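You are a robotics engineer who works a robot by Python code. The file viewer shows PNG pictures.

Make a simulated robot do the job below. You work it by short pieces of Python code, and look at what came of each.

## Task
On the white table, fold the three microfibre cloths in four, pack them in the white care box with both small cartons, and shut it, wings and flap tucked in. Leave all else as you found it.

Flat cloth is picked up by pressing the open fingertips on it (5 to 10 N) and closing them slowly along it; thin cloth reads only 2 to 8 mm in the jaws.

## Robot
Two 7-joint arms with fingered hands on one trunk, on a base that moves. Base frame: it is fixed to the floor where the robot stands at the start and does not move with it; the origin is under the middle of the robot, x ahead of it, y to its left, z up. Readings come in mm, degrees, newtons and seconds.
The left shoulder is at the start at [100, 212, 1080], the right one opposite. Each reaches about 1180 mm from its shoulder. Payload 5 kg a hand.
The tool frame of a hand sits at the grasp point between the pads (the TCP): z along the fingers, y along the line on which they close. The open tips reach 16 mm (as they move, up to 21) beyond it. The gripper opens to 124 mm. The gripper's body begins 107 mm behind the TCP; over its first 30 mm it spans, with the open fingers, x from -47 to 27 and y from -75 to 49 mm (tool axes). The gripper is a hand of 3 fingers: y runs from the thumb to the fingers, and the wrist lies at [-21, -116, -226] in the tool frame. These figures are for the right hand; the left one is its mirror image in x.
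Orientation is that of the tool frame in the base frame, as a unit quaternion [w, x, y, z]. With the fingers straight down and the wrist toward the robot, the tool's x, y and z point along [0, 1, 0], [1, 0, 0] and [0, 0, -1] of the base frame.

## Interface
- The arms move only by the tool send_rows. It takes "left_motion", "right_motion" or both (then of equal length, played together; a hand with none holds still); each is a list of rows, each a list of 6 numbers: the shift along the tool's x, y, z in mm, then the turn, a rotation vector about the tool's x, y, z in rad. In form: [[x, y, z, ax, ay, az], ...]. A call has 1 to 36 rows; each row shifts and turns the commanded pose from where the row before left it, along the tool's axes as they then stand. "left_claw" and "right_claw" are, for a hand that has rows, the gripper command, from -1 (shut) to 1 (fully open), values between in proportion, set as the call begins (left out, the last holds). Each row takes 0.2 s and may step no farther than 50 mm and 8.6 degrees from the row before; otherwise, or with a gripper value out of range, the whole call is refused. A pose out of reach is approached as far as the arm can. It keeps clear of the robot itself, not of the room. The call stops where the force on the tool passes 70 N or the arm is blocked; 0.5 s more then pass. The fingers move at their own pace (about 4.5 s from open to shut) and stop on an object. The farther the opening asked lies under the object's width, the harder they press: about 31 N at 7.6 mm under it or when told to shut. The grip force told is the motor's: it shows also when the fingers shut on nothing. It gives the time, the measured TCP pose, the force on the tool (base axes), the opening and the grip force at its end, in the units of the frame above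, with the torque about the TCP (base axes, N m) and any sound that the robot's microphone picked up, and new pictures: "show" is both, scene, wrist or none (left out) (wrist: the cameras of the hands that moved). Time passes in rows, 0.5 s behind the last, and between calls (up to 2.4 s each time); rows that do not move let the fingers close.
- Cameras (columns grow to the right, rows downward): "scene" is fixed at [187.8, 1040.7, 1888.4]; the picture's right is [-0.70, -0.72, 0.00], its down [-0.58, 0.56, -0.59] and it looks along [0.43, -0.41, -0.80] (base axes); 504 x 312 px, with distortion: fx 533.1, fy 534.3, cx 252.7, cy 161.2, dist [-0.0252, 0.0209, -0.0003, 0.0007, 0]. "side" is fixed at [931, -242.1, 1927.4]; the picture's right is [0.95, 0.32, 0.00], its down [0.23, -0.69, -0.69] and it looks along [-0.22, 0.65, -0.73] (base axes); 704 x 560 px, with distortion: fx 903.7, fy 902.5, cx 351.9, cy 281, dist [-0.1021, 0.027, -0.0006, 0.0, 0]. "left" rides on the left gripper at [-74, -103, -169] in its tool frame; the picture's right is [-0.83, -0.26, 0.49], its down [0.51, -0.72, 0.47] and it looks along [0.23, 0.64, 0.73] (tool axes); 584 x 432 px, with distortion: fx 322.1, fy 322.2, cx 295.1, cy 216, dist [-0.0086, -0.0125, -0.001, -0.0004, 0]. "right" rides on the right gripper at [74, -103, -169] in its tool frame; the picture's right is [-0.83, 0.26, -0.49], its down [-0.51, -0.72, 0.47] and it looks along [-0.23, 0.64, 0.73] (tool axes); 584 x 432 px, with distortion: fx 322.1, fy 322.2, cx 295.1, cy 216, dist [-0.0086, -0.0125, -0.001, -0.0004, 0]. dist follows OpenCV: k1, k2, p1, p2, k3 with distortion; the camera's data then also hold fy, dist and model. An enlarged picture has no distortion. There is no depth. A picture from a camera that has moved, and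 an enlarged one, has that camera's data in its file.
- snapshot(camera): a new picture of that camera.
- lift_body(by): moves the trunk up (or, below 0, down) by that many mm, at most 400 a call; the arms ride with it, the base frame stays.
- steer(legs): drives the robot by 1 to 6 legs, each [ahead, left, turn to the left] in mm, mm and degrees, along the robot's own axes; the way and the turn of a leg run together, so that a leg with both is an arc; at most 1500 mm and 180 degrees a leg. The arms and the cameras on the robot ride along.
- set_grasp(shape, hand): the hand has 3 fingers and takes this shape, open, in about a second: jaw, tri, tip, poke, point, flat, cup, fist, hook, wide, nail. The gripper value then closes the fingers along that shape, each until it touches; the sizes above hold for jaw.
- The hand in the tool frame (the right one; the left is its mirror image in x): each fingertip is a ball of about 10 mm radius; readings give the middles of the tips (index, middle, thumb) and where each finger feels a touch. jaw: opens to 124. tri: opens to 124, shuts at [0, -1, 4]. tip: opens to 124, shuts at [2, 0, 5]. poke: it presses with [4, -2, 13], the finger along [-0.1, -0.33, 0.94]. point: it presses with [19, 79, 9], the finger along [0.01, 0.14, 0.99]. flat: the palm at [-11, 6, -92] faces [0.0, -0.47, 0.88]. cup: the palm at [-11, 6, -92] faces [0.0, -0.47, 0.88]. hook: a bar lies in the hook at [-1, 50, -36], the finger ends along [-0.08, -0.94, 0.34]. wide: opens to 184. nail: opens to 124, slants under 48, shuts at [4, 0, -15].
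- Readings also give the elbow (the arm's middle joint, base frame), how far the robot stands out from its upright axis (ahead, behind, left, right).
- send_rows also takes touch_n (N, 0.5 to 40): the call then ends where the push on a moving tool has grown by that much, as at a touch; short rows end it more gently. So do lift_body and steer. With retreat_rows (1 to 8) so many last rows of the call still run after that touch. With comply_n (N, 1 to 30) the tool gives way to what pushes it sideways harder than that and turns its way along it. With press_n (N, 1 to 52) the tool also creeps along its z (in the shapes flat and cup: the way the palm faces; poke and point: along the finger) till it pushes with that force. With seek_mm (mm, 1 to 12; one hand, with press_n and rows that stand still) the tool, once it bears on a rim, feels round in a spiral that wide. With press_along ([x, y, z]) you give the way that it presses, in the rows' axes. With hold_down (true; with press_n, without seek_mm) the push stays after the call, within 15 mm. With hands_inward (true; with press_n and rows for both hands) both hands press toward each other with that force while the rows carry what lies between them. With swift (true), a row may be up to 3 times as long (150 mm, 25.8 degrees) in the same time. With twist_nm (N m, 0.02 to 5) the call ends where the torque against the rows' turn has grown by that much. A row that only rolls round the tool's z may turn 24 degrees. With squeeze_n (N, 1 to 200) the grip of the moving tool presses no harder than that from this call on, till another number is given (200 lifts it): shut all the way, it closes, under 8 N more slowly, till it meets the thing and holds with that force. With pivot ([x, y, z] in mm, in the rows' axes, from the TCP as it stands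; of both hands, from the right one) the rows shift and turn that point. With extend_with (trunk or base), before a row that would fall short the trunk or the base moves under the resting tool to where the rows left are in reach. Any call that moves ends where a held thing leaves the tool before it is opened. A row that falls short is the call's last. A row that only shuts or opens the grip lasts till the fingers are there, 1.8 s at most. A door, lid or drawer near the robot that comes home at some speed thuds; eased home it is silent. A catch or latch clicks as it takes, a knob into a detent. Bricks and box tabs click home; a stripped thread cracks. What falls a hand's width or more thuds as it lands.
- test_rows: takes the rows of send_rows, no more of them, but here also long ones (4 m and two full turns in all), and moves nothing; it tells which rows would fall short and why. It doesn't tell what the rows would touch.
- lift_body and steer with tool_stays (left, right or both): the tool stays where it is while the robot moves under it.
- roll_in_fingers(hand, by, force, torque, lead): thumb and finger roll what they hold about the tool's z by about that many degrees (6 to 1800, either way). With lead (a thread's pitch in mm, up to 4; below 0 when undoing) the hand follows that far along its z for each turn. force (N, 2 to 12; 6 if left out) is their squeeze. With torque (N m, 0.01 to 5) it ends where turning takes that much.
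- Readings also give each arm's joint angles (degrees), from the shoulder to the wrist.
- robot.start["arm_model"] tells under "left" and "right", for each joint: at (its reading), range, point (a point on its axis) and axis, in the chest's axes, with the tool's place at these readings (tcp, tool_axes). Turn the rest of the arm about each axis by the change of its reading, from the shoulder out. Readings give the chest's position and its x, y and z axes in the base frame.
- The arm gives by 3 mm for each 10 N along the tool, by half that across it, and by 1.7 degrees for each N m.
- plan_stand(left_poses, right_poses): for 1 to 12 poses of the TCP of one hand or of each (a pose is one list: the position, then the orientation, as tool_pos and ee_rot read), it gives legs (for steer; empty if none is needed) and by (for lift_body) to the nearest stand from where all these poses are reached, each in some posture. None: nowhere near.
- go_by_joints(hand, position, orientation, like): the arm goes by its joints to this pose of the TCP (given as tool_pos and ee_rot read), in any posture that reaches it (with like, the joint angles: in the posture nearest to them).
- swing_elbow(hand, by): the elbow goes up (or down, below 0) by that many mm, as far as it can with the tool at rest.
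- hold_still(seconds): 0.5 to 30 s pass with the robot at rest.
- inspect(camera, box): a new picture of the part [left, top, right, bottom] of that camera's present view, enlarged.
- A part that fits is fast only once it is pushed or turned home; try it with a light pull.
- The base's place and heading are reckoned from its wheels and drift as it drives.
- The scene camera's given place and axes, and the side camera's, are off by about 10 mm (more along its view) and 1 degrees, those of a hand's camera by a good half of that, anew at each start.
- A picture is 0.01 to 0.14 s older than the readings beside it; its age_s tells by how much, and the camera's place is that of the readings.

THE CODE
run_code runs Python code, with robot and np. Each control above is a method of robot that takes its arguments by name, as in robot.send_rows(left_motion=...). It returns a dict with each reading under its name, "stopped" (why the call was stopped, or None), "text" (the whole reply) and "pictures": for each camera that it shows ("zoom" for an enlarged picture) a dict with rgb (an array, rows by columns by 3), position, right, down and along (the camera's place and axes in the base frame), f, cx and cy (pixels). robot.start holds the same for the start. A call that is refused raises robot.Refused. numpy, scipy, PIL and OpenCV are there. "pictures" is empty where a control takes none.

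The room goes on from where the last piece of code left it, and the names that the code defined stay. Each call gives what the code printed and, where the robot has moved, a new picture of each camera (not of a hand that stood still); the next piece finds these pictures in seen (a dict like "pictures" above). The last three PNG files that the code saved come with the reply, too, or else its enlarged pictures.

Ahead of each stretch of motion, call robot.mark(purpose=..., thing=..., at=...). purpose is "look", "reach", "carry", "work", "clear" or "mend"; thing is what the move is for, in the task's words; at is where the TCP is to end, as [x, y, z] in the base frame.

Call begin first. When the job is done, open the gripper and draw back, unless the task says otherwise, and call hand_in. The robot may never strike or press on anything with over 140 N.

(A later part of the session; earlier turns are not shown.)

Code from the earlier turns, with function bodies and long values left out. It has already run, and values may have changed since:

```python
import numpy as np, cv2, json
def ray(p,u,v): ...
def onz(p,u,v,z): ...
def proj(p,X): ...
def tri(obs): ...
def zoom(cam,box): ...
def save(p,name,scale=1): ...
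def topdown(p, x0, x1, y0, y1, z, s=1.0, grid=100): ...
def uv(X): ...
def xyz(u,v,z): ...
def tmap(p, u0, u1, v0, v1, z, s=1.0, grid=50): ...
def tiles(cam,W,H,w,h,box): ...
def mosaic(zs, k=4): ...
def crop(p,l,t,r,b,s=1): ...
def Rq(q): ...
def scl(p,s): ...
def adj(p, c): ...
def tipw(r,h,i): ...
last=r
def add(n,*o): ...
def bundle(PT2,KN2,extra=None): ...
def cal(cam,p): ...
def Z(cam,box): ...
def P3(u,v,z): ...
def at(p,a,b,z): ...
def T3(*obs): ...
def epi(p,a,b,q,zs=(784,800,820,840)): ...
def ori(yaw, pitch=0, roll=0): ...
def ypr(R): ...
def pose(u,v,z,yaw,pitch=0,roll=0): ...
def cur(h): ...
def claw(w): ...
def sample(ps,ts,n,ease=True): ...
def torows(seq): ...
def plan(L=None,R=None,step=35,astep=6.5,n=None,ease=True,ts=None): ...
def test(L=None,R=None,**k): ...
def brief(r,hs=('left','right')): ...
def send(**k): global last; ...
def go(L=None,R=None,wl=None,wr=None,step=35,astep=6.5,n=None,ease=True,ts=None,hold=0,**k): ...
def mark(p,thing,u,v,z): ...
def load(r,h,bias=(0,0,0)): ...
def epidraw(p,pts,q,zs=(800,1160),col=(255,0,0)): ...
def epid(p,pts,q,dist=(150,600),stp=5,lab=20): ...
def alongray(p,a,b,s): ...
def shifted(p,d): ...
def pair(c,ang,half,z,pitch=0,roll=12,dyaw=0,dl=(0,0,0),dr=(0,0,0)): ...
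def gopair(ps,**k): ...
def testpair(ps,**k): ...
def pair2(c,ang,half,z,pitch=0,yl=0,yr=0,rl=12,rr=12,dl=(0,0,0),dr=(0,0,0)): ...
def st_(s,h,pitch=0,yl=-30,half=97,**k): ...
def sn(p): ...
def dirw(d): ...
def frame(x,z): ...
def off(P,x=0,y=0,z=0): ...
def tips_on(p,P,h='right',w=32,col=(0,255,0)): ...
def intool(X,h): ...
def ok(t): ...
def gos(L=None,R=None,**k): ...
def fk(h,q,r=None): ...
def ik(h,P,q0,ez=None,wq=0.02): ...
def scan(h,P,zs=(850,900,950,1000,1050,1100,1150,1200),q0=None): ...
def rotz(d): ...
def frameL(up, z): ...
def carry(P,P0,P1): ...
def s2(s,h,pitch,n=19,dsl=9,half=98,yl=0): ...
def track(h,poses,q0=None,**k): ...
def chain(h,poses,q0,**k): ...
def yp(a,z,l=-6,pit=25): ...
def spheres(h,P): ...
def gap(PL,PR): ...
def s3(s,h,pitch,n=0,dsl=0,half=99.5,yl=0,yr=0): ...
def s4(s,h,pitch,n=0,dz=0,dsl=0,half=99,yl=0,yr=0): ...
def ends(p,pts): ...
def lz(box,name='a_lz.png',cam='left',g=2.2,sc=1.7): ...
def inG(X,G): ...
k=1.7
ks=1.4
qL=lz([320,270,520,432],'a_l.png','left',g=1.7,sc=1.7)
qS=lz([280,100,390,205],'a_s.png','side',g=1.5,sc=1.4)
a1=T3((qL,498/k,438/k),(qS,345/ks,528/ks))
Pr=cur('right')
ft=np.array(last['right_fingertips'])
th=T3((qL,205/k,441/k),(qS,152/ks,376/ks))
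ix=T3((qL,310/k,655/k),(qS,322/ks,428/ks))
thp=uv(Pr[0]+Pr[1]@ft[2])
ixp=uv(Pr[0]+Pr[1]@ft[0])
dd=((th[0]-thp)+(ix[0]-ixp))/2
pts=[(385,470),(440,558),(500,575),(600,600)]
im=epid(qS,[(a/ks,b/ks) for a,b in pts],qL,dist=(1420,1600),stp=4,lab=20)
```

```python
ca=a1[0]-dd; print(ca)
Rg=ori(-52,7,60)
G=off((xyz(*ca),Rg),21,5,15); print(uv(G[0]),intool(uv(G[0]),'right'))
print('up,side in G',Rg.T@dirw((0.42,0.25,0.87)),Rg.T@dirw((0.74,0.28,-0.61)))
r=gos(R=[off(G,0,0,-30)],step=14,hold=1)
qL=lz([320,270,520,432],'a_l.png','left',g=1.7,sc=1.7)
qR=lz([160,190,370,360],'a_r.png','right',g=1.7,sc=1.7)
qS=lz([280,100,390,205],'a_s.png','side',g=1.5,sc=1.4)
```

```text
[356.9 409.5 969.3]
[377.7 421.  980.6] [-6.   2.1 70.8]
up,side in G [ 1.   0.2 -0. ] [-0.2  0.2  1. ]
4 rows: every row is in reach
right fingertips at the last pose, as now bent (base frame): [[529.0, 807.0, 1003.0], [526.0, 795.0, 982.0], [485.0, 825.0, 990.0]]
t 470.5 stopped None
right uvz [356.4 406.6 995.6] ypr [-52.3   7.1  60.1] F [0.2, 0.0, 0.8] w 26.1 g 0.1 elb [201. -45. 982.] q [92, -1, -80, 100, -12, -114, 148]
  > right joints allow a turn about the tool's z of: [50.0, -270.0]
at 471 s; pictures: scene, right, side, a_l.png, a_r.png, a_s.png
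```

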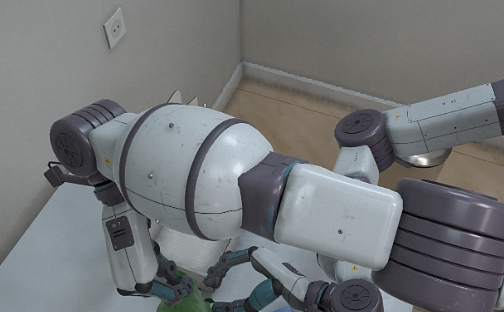

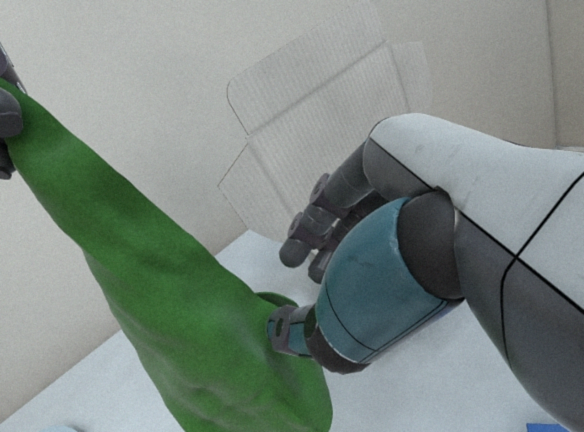

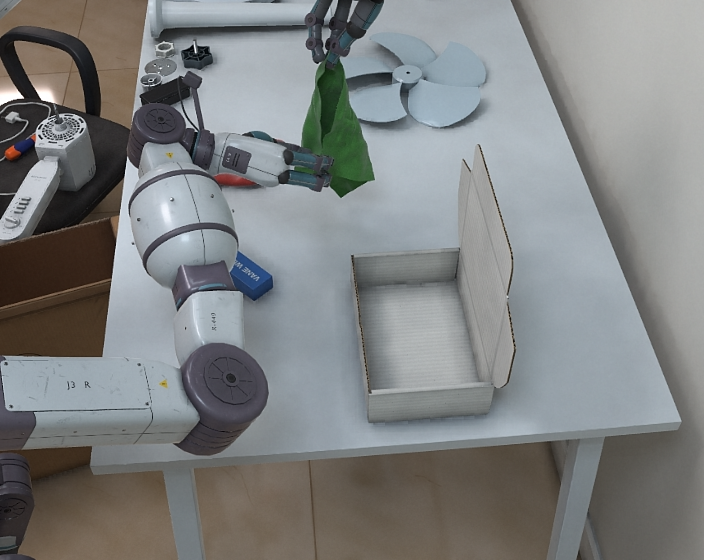

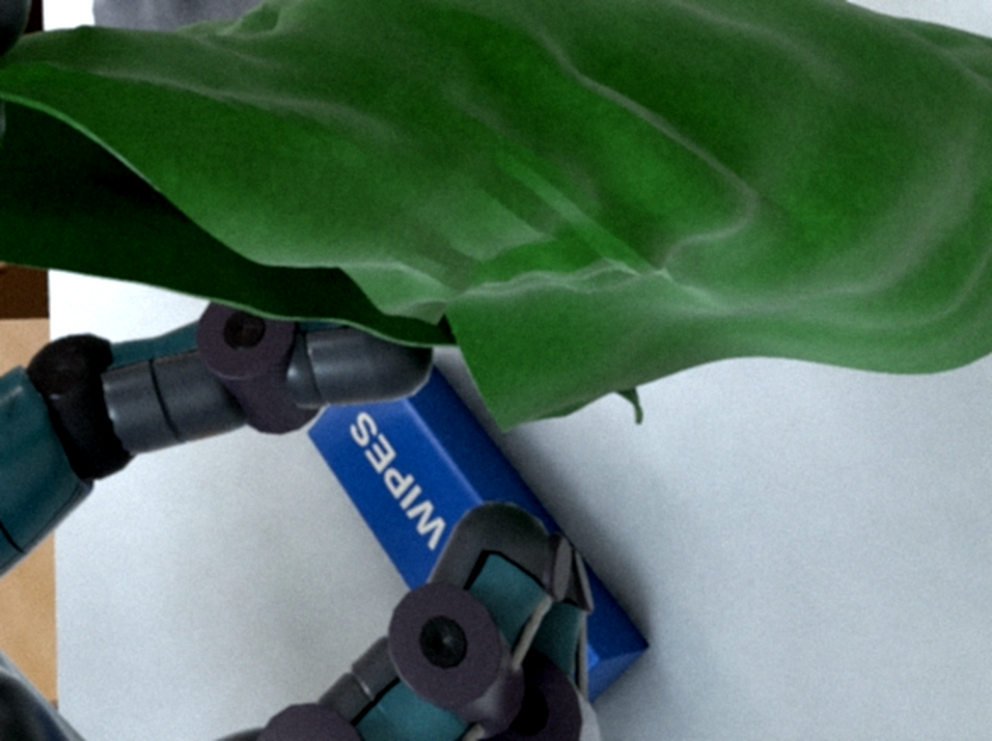

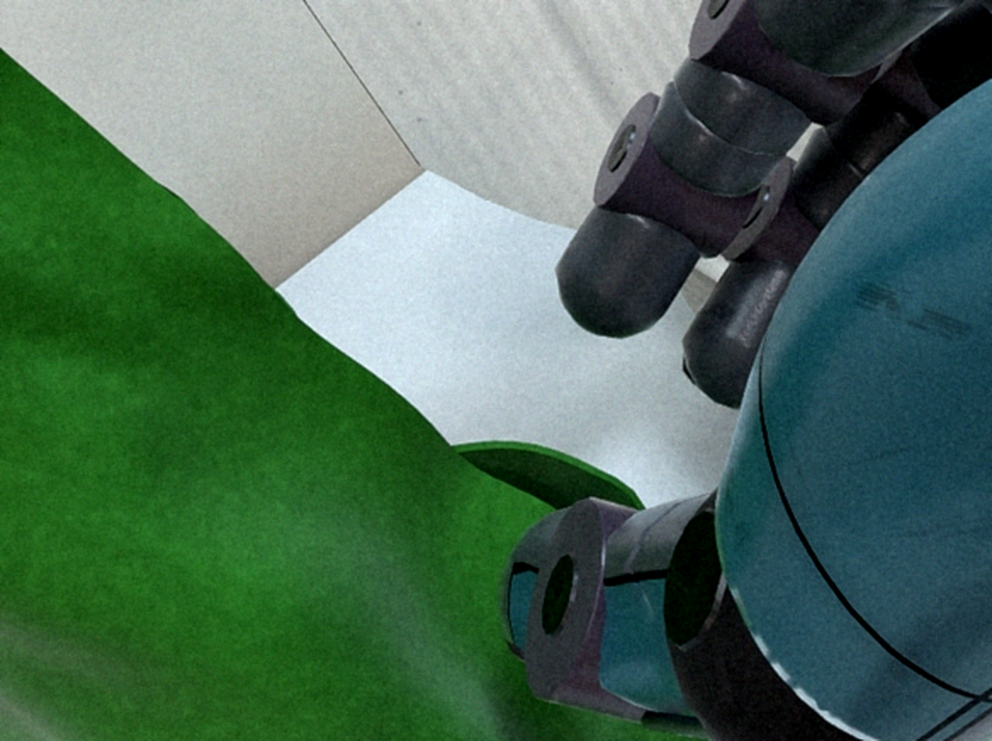

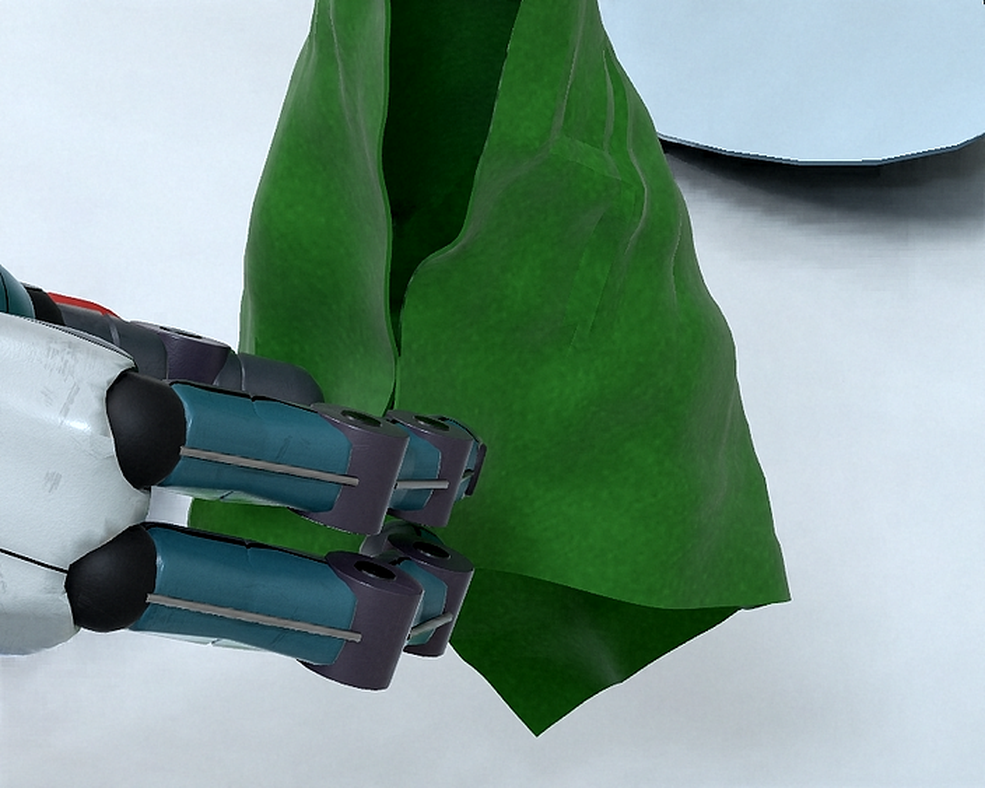

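```python
r=gos(R=[off(G,0,6,3)],step=12,hold=1)
qL=lz([320,270,520,432],'a_l.png','left',g=1.7,sc=1.7)
qR=lz([160,190,370,360],'a_r.png','right',g=1.7,sc=1.7)
qS=lz([280,100,390,205],'a_s.png','side',g=1.5,sc=1.4)
```

```text
4 rows: every row is in reach
right fingertips at the last pose, as now bent (base frame): [[550.0, 828.0, 987.0], [546.0, 816.0, 966.0], [505.0, 846.0, 974.0]]
t 471.9 stopped None
right uvz [383.4 417.6 979. ] ypr [-51.8   7.   60. ] F [0.5, -0.2, 0.8] w 26.1 g 0.0 elb [198. -42. 978.] q [91, -1, -79, 95, -13, -109, 148]
  > right joints allow a turn about the tool's z of: [70.0, -360.0]
at 473 s; pictures: scene, right, side, a_l.png, a_r.png, a_s.png
```

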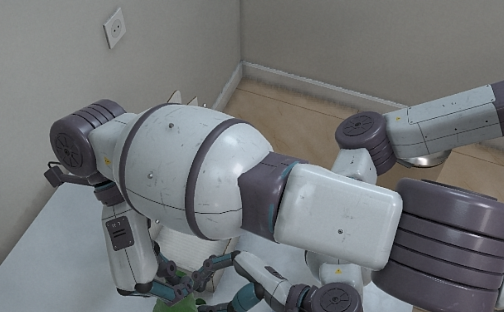

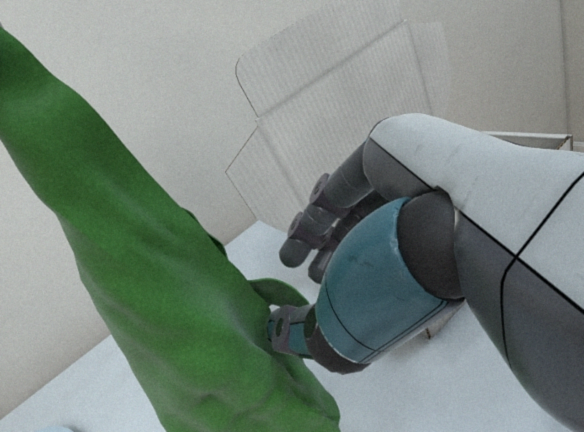

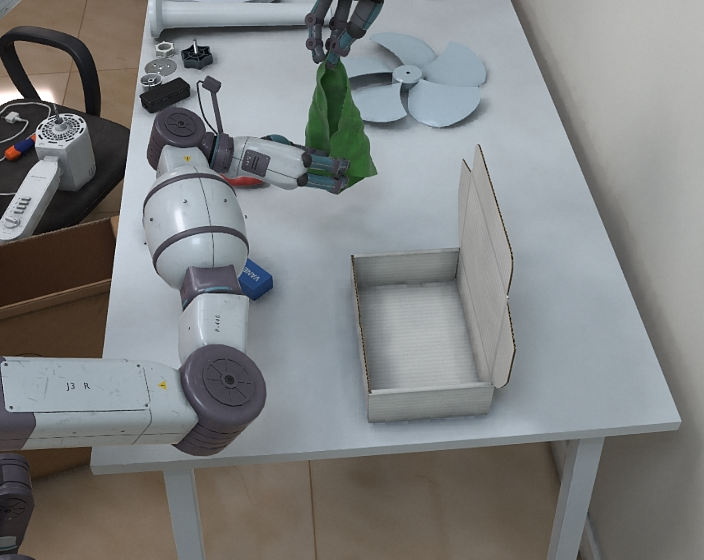

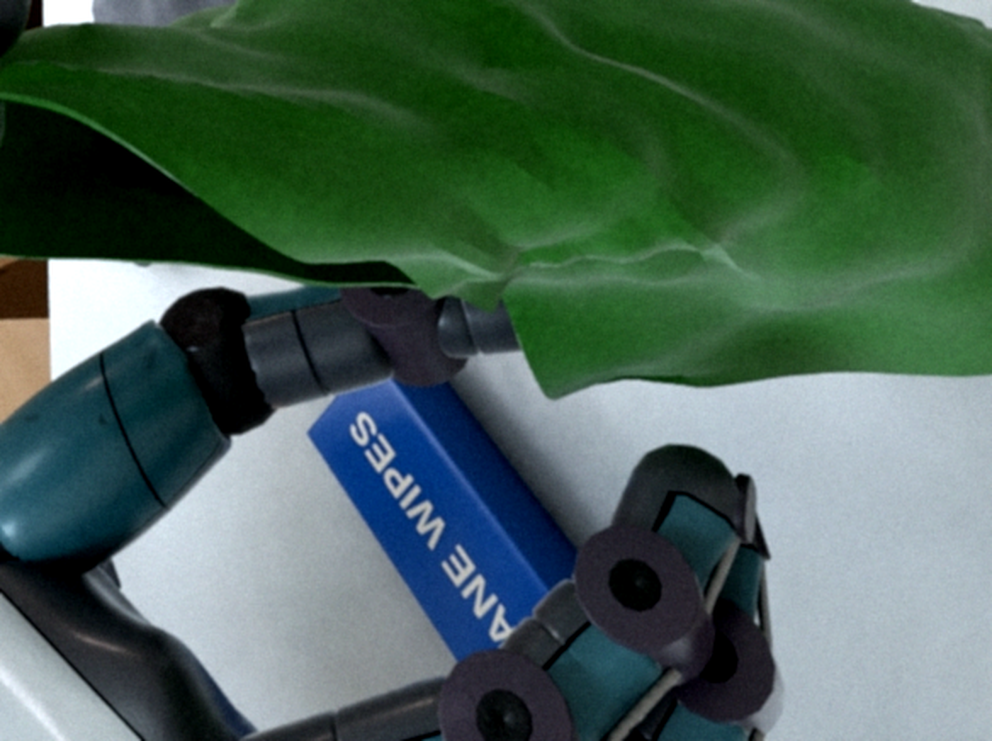

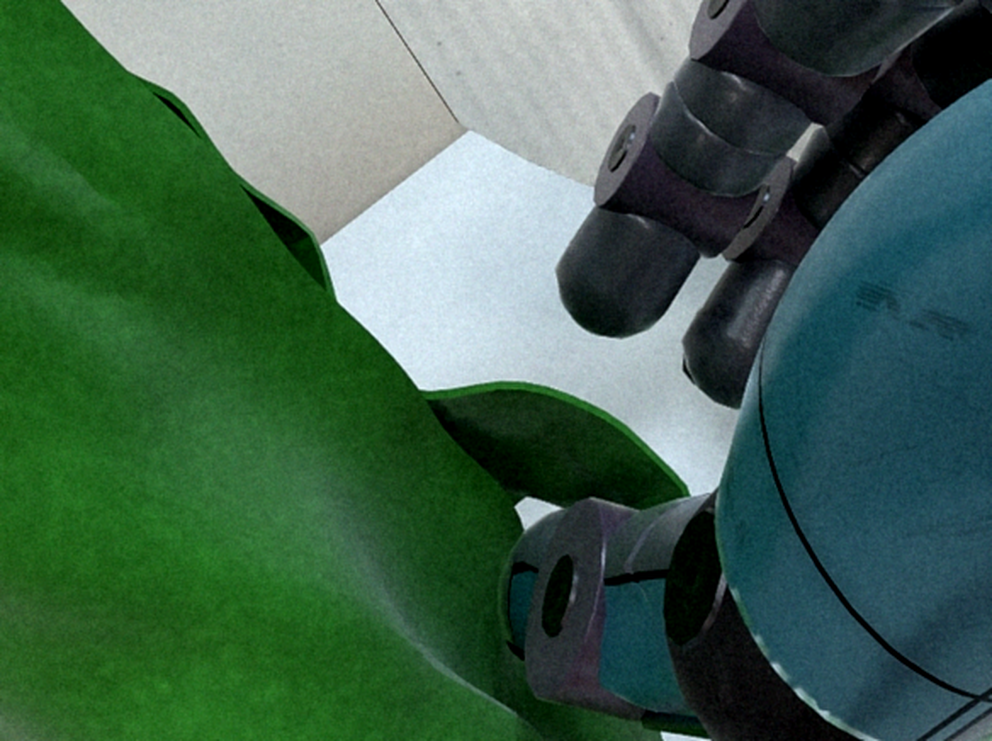

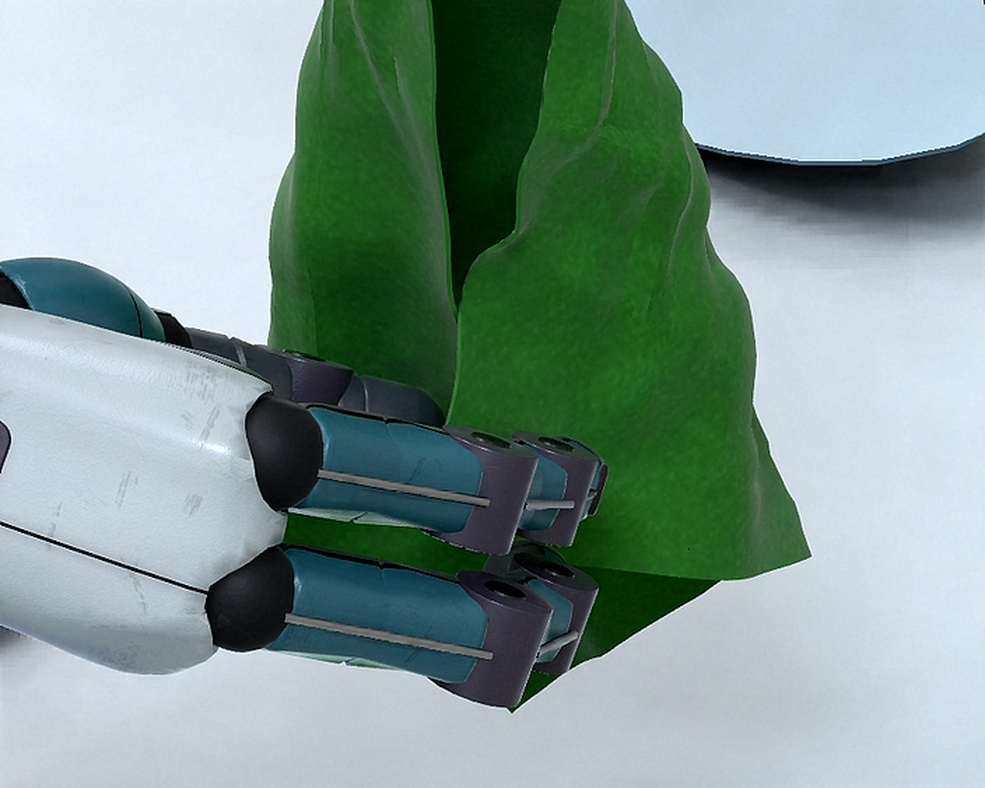

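```python
r=go(R=[off(cur('right'),2,-2,4)],wr=0,n=2,hold=6)
print(r['right_fingertips'])
qL=lz([320,270,520,432],'a_l.png','left',g=1.7,sc=1.7)
qR=lz([160,190,370,360],'a_r.png','right',g=1.7,sc=1.7)
qS=lz([280,100,390,205],'a_s.png','side',g=1.5,sc=1.4)
```

```text
t 474.8 stopped None
right uvz [384.9 421.9 979. ] ypr [-51.8   7.   60. ] F [0.0, 0.1, 0.9] w 0.0 g 31.3 elb [199. -40. 982.] q [91, -1, -79, 95, -12, -109, 148]
  > left_mean force: [0.17, 0.07, -0.07]
  > right_mean force: [0.02, 0.0, 0.76]
  > right joints allow a turn about the tool's z of: [70.0, -360.0]
[[7.8, 6.7, 5.9], [-16.2, 4.0, 3.9], [-1.4, -5.7, 4.3]]
at 475 s; pictures: scene, right, side, a_l.png, a_r.png, a_s.png
```

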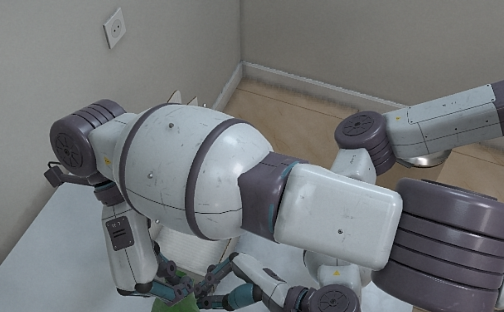

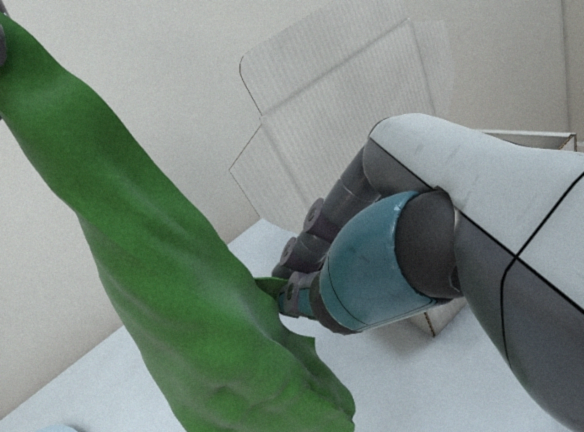

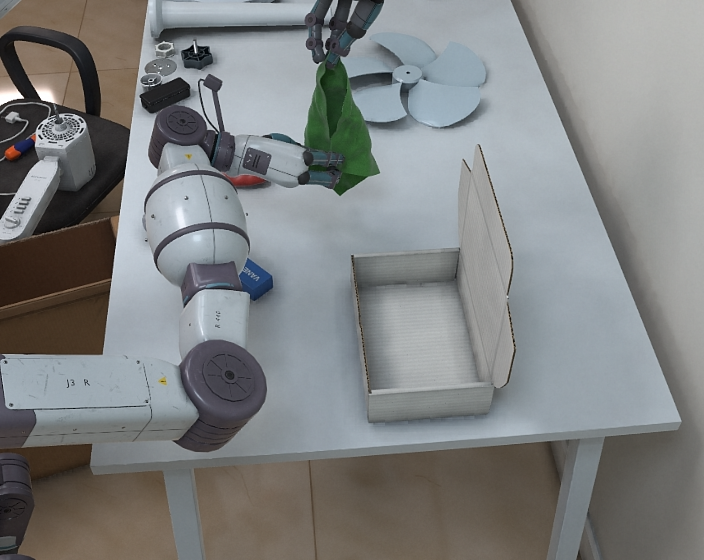

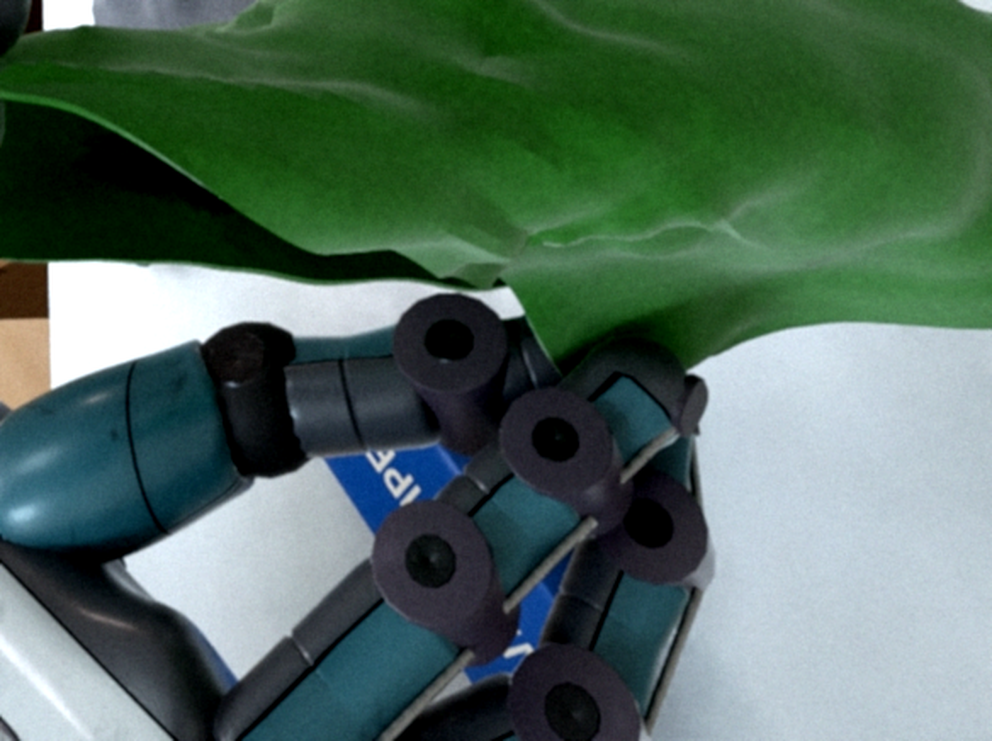

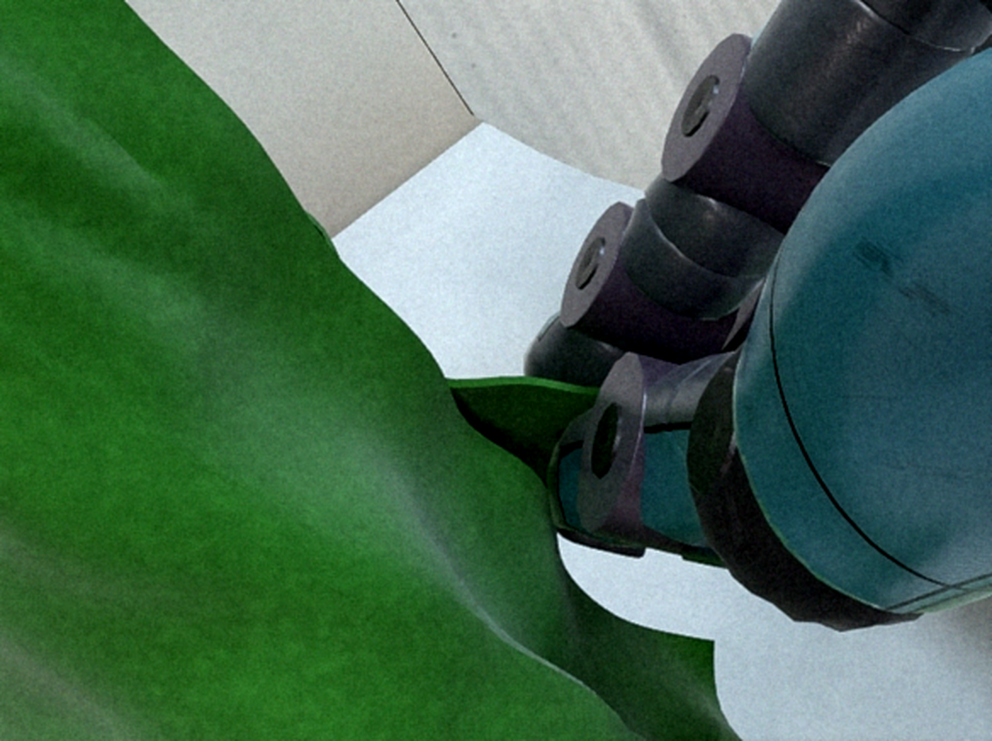

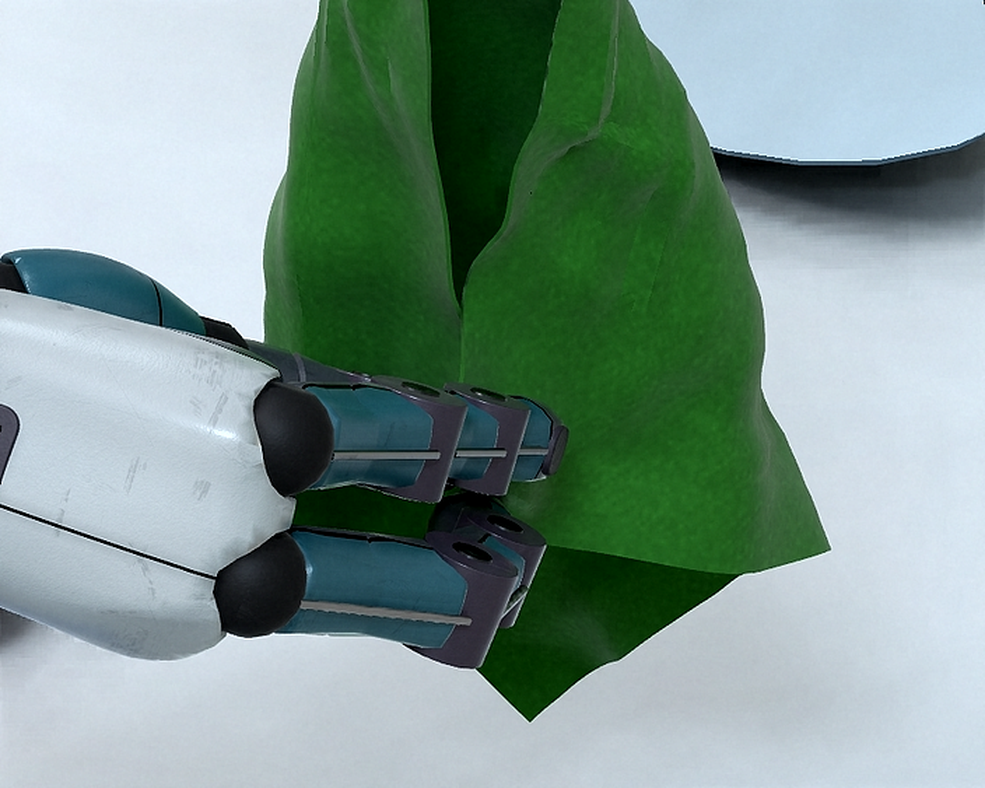

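```python
E=s4(-58,270,0,half=96)
Ls=[pose(345,532,1122,66,0,6),E[0]]; Rs=[pose(376,398,1020,-15,3,38),E[1]]
rows,seqs=plan(Ls,Rs,step=28,astep=5.5)
print([(round(np.linalg.norm(a[0]-b[0])),round(gap(a,b))) for a,b in zip(seqs['left'],seqs['right'])])
mark('work','green cloth',*uv(E[1][0]))
r=gos(Ls,Rs,step=28,astep=5.5,hold=5)
print(r['left_fingertips'],r['right_fingertips'])
```

```text
[(179, 110), (179, 109), (178, 109), (178, 108), (177, 108), (176, 107), (174, 106), (173, 106), (172, 105), (171, 106), (171, 106), (170, 101), (171, 90), (171, 71), (172, 60), (172, 55), (173, 53), (174, 42), (175, 31), (177, 25), (179, 25), (182, 31), (185, 40), (188, 48), (190, 55), (192, 60), (192, 62)]
26 rows: every row is in reach
left fingertips at the last pose, as now bent (base frame): [[386.0, 949.0, 1050.0], [365.0, 966.0, 1047.0], [370.0, 948.0, 1050.0]]
right fingertips at the last pose, as now bent (base frame): [[503.0, 822.0, 1050.0], [517.0, 802.0, 1047.0], [500.0, 806.0, 1050.0]]
t 481.7 stopped None
left uvz [ 295.6  588.5 1054.2] ypr [ 18.1  -0.1 -12. ] F [-0.3, -0.2, -0.1] w 0.0 g 30.5 elb [-263.  728. 1242.] q [142, 79, -108, 110, 80, -58, 45]
right uvz [ 355.3  406.7 1054.1] ypr [17.9 -0.1 12. ] F [0.2, -0.3, -0.3] w 0.0 g 30.8 elb [ 265. -117. 1137.] q [110, 9, -71, 96, 49, -88, 76]
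  > left_mean force: [-0.16, -0.13, -0.13]
  > right_mean force: [0.17, -0.3, -0.25]
  > left joints allow a turn about the tool's z of: [190.0, -140.0]
  > right joints allow a turn about the tool's z of: [120.0, -210.0]
[[-8.6, 3.2, 4.9], [17.6, 2.2, 4.4], [3.1, -7.5, 3.8]] [[7.8, 6.7, 5.9], [-16.2, 4.0, 3.9], [-2.1, -4.8, 4.5]]
at 482 s; pictures: scene, right, left, side
```

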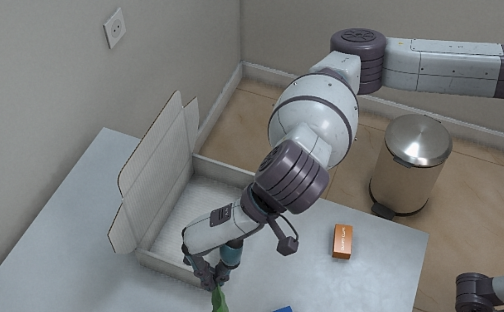

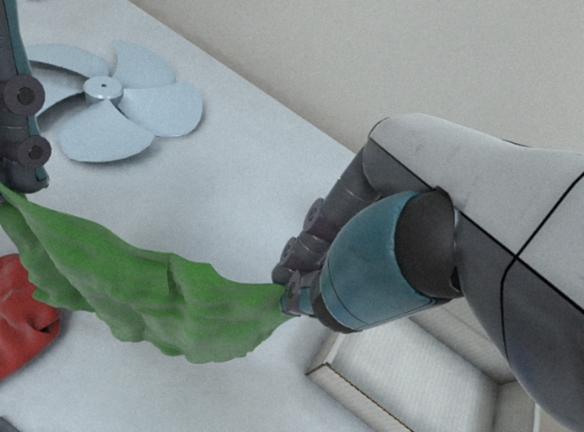

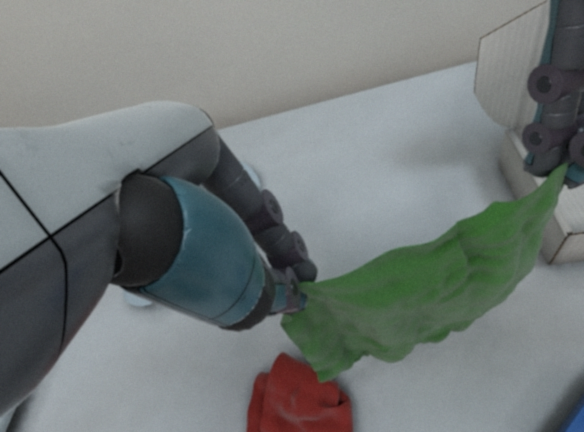

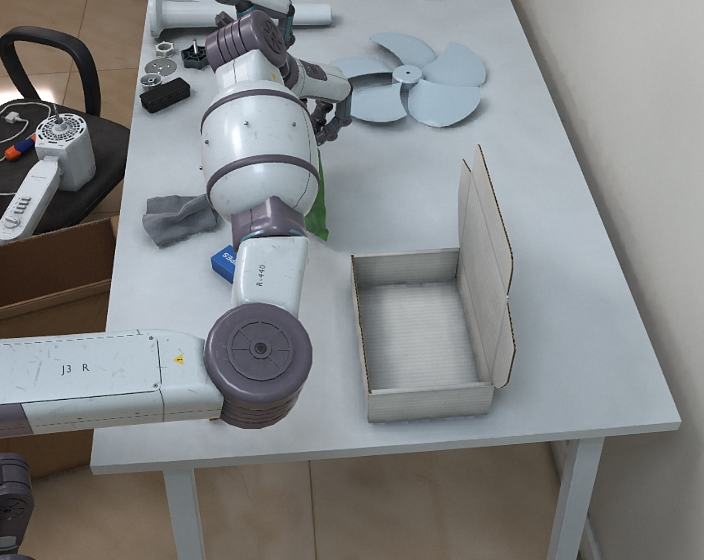

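```python
qL=lz([250,150,584,400],'a_l.png','left',g=1.7,sc=1.7)
qR=lz([0,160,330,400],'a_r.png','right',g=1.5,sc=1.7)
qS=lz([270,120,380,260],'a_s.png','side',g=1.5,sc=1.4)
```

```text
at 482 s; pictures: a_l.png, a_r.png, a_s.png
```

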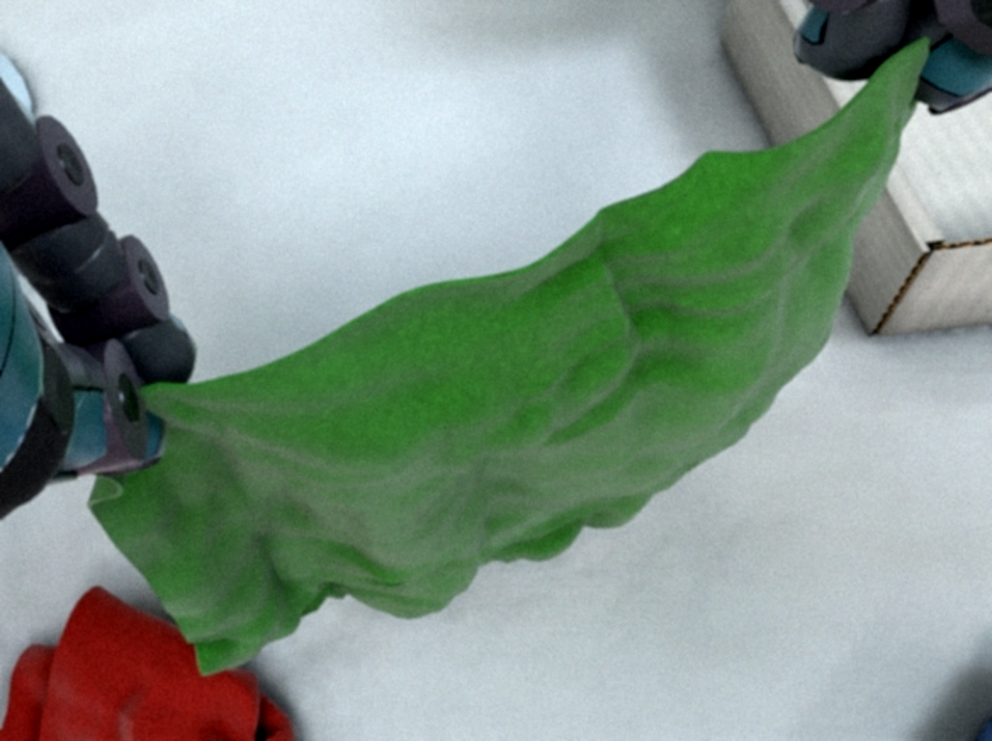

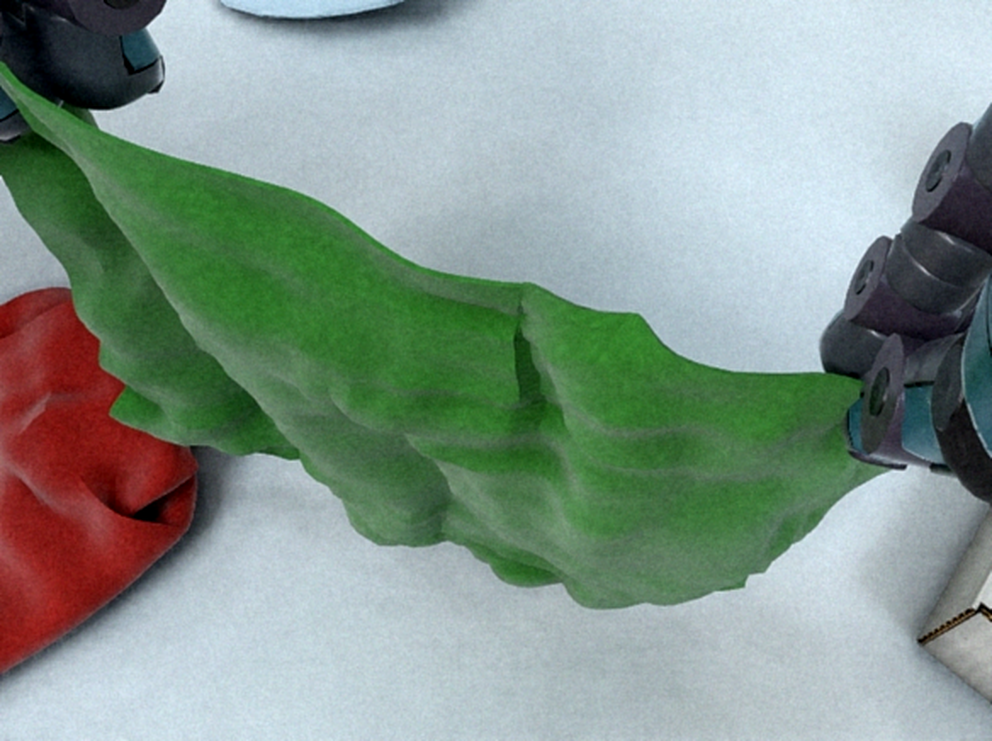

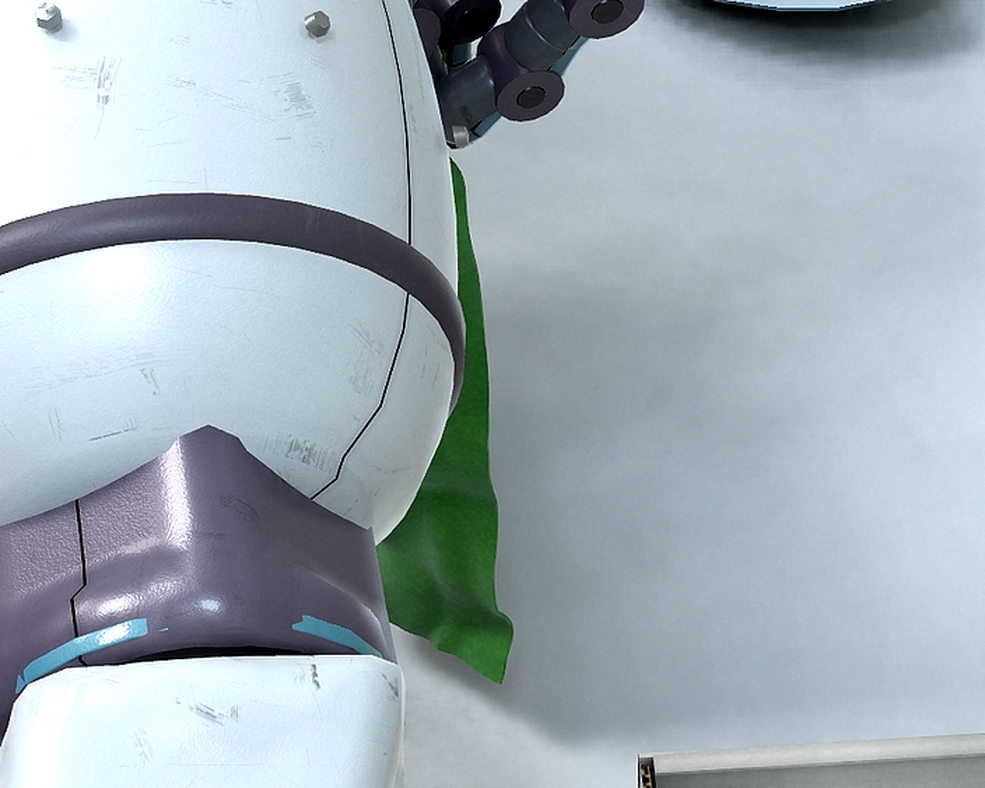

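```python
bl=T3((qL,202/k,675/k),(qR,109/k,413/k)); print('bl',bl,sn(bl[0]))
br=T3((qR,745/k,588/k),(qS,502/ks,685/ks)); print('br',br,sn(br[0]))
m=T3((qL,600/k,210/k),(qR,528/k,283/k)); print('topmid',m,sn(m[0]))
m=T3((qL,708/k,152/k),(qR,638/k,313/k)); print('topmid2',m,sn(m[0]))
m=T3((qL,410/k,618/k),(qR,385/k,545/k)); print('botwave',m,sn(m[0]))
print(sn(uv(cur('left')[0])),sn(uv(cur('right')[0])))
print('red corner',sn((315,612)),sn((310,745)),'blue',sn((277,332)),sn((205,413)),'box',sn((411,326)),sn((593,326)),'wing',sn((593,377)),'fan',sn((430,760)),sn((560,745)))
```

```text
bl (array([272.2, 618.2, 858.5]), [0.4, 0.4]) [-71.  130.5]
br (array([372.8, 407.4, 809.9]), [1.9, 1.9]) [ -40.4 -101.1]
topmid (array([ 324.4,  482.1, 1050.8]), [2.6, 2.6]) [-63.4 -15.1]
topmid2 (array([ 332.1,  460.3, 1054.6]), [2.7, 2.7]) [-62.8 -38.2]
botwave (array([308. , 545.1, 759.9]), [2.4, 2.4]) [-59.5  50. ]
[-57.9  95. ] [-57.2 -96.3]
red corner [-32.2 111.4] [  4.2 239.4] blue [-154.8 -143.2] [-198.3  -43.9] box [ -29.2 -190.3] [ 143.9 -246.5] wing [ 159.6 -198. ] fan [123.  216.6] [242.  162.2]
at 482 s; pictures: none, as the robot has not moved
```

```python
mark('work','green cloth',*uv(s4(80,198,0,n=-18)[1][0]))
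ps_=[s4(-42,234,0,n=-16),s4(-8,219,0,n=-18),s4(38,213,0,n=-18),s4(80,198,0,n=-18)]
t=testpair(ps_,step=14)
if ok(t): r=gopair(ps_,step=14,hold=2)
print(r['left_fingertips'],r['right_fingertips'])
qL=lz([200,150,584,432],'a_l.png','left',g=1.7,sc=1.7)
qR=lz([0,160,380,432],'a_r.png','right',g=1.5,sc=1.7)
```

```text
16 rows: every row is in reach
left fingertips at the last pose, as now bent (base frame): [[498.0, 1030.0, 979.0], [478.0, 1048.0, 974.0], [481.0, 1031.0, 978.0]]
right fingertips at the last pose, as now bent (base frame): [[619.0, 898.0, 977.0], [633.0, 878.0, 974.0], [617.0, 882.0, 977.0]]
t 485.8 stopped None
left uvz [431.2 618.1 982.6] ypr [ 18.   -0.  -11.8] F [0.0, -0.6, -0.1] w 0.0 g 30.9 elb [-136.  702. 1251.] q [134, 64, -110, 88, 84, -46, 40]
right uvz [492.2 429.7 982. ] ypr [17.9 -0.1 12.1] F [-0.1, -0.2, -0.2] w 0.0 g 31.1 elb [ 257.  -81. 1117.] q [108, 5, -72, 72, 48, -73, 62]
  > left_mean force: [-0.15, -0.35, -0.23]
  > right_mean force: [-0.06, -0.33, -0.04]
  > left joints allow a turn about the tool's z of: [120.0, -160.0]
  > right joints allow a turn about the tool's z of: [80.0, -100.0]
[[-8.6, 3.2, 4.9], [17.6, 2.2, 4.4], [3.1, -7.5, 3.8]] [[7.8, 6.7, 5.9], [-16.2, 4.0, 3.9], [-2.1, -4.8, 4.5]]
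at 486 s; pictures: scene, right, left, side, a_l.png, a_r.png
```

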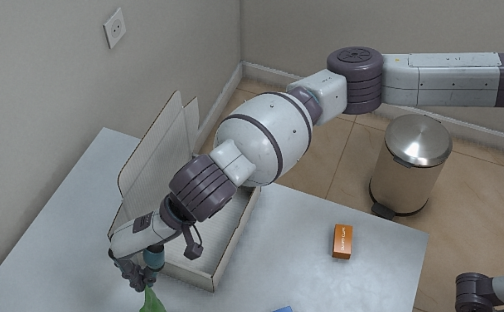

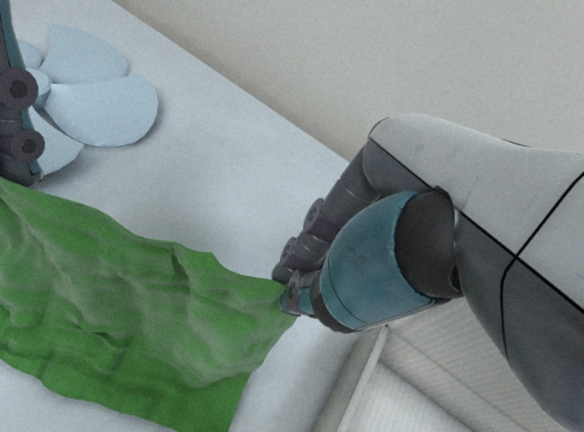

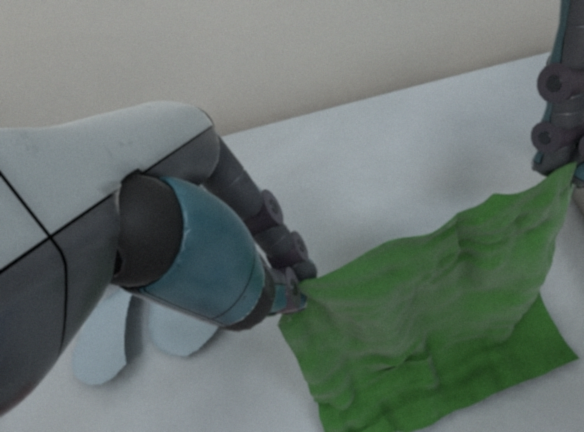

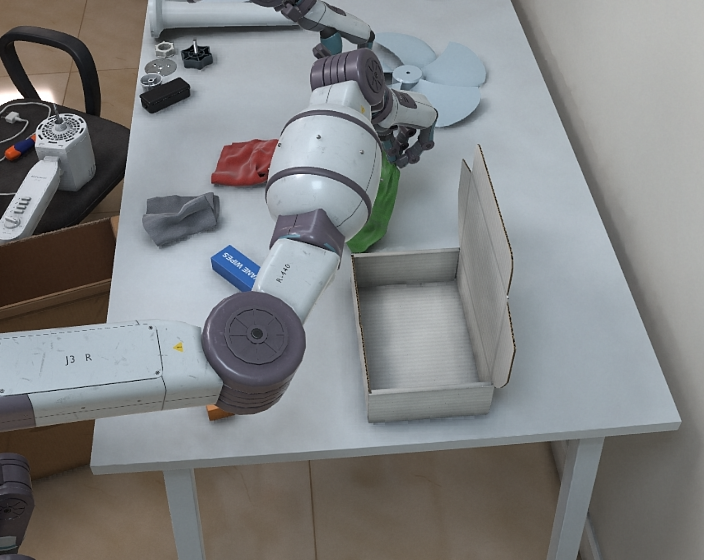

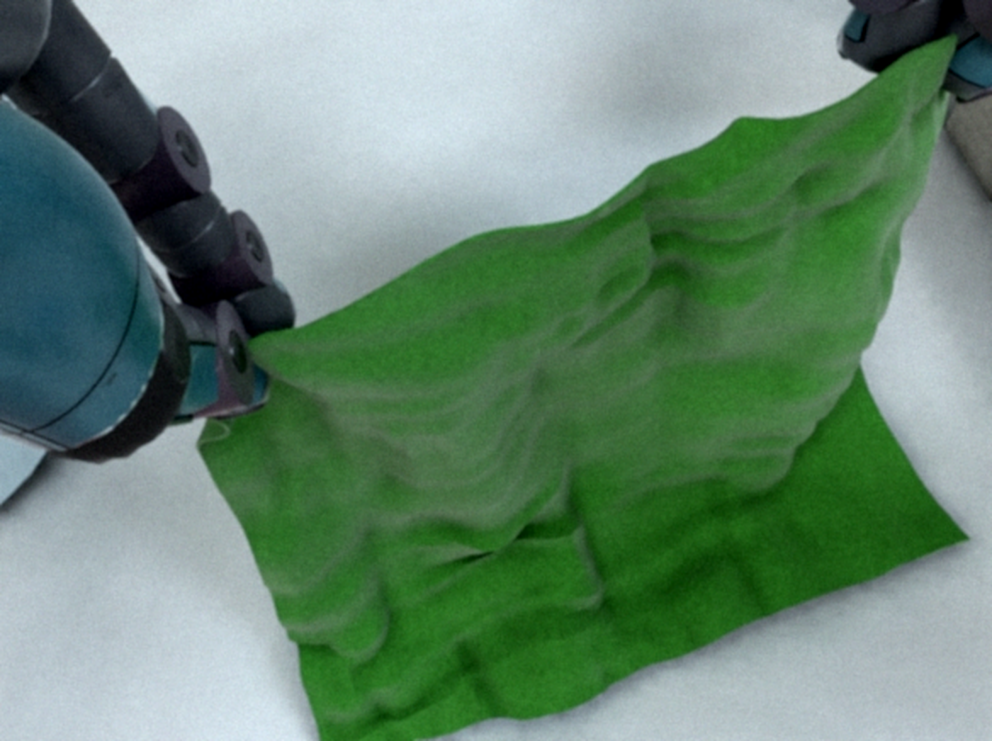

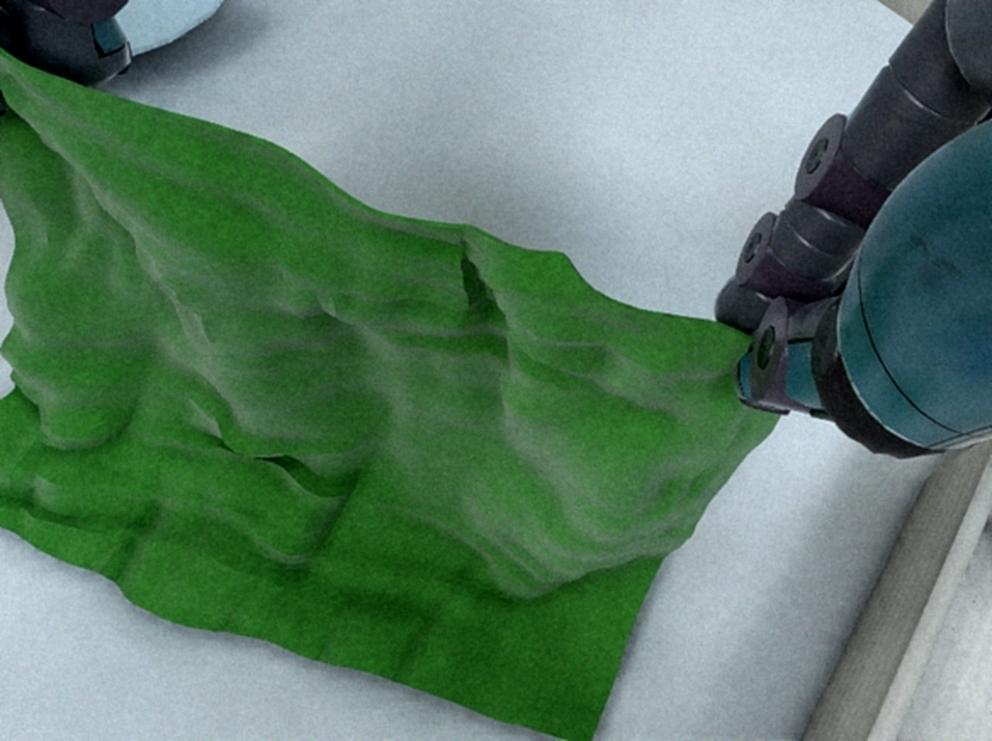

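```python
for nm,(a,b) in dict(br=(968,538),m=(600,692),m2=(420,738),l=(318,738),l2=(298,650),r2=(860,372)).items(): X=at(qL,a/k,b/k,785); print(nm,X,sn(X))
for nm,(a,b) in dict(e1=(560,738),e2=(130,598),e3=(5,528),r=(662,565),r2=(596,738)).items(): X=at(qR,a/k,b/k,785); print(nm,X,sn(X))
ps_=[s4(125,171,0,n=-18),s4(168,136,2,n=-18),s4(198,105,4,n=-18)]
t=testpair(ps_,step=14)
if ok(t): r=gopair(ps_,step=14,hold=2)
qL=lz([200,150,584,432],'a_l.png','left',g=1.7,sc=1.7)
qR=lz([0,160,380,432],'a_r.png','right',g=1.5,sc=1.7)
```

```text
br [421.7 404.3 785. ] [   5.1 -119.1]
m [373.6 537.1 785. ] [ 0.4 22.1]
m2 [358.1 603.8 785. ] [ 6.3 90.3]
l [357.  643.2 785. ] [ 17.5 128.1]
l2 [386.7 651.  785. ] [ 48.1 126.3]
r2 [484.8 414.7 785. ] [  68.4 -128.7]
e1 [414.1 410.5 785. ] [  -0.2 -110.9]
e2 [364.5 561.6 785. ] [-0.6 48.2]
e3 [356.3 611.6 785. ] [ 7.1 98.2]
r [482.2 414.6 785. ] [  65.8 -128. ]
r2 [421.2 399.5 785. ] [   3.2 -123.6]
15 rows: every row is in reach
left fingertips at the last pose, as now bent (base frame): [[586.0, 1108.0, 886.0], [567.0, 1127.0, 881.0], [570.0, 1110.0, 884.0]]
right fingertips at the last pose, as now bent (base frame): [[707.0, 977.0, 885.0], [721.0, 957.0, 882.0], [705.0, 961.0, 884.0]]
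t 489.3 stopped None
left uvz [543.7 653.6 888.9] ypr [ 17.6   4.2 -12. ] F [-0.4, -0.3, 0.0] w 0.0 g 30.6 elb [ -31.  654. 1205.] q [122, 50, -109, 64, 93, -32, 27]
right uvz [604.  465.5 888.8] ypr [18.2  4.  12. ] F [0.2, -0.5, -0.3] w 0.0 g 31.0 elb [ 232.    9. 1129.] q [110, -6, -85, 40, 57, -49, 52]
  > left_mean force: [-0.29, -0.14, -0.07]
  > right_mean force: [-0.11, -0.44, -0.23]
  > left joints allow a turn about the tool's z of: [60.0, -110.0]
  > right joints allow a turn about the tool's z of: [30.0, -40.0]
at 490 s; pictures: scene, right, left, side, a_l.png, a_r.png
```

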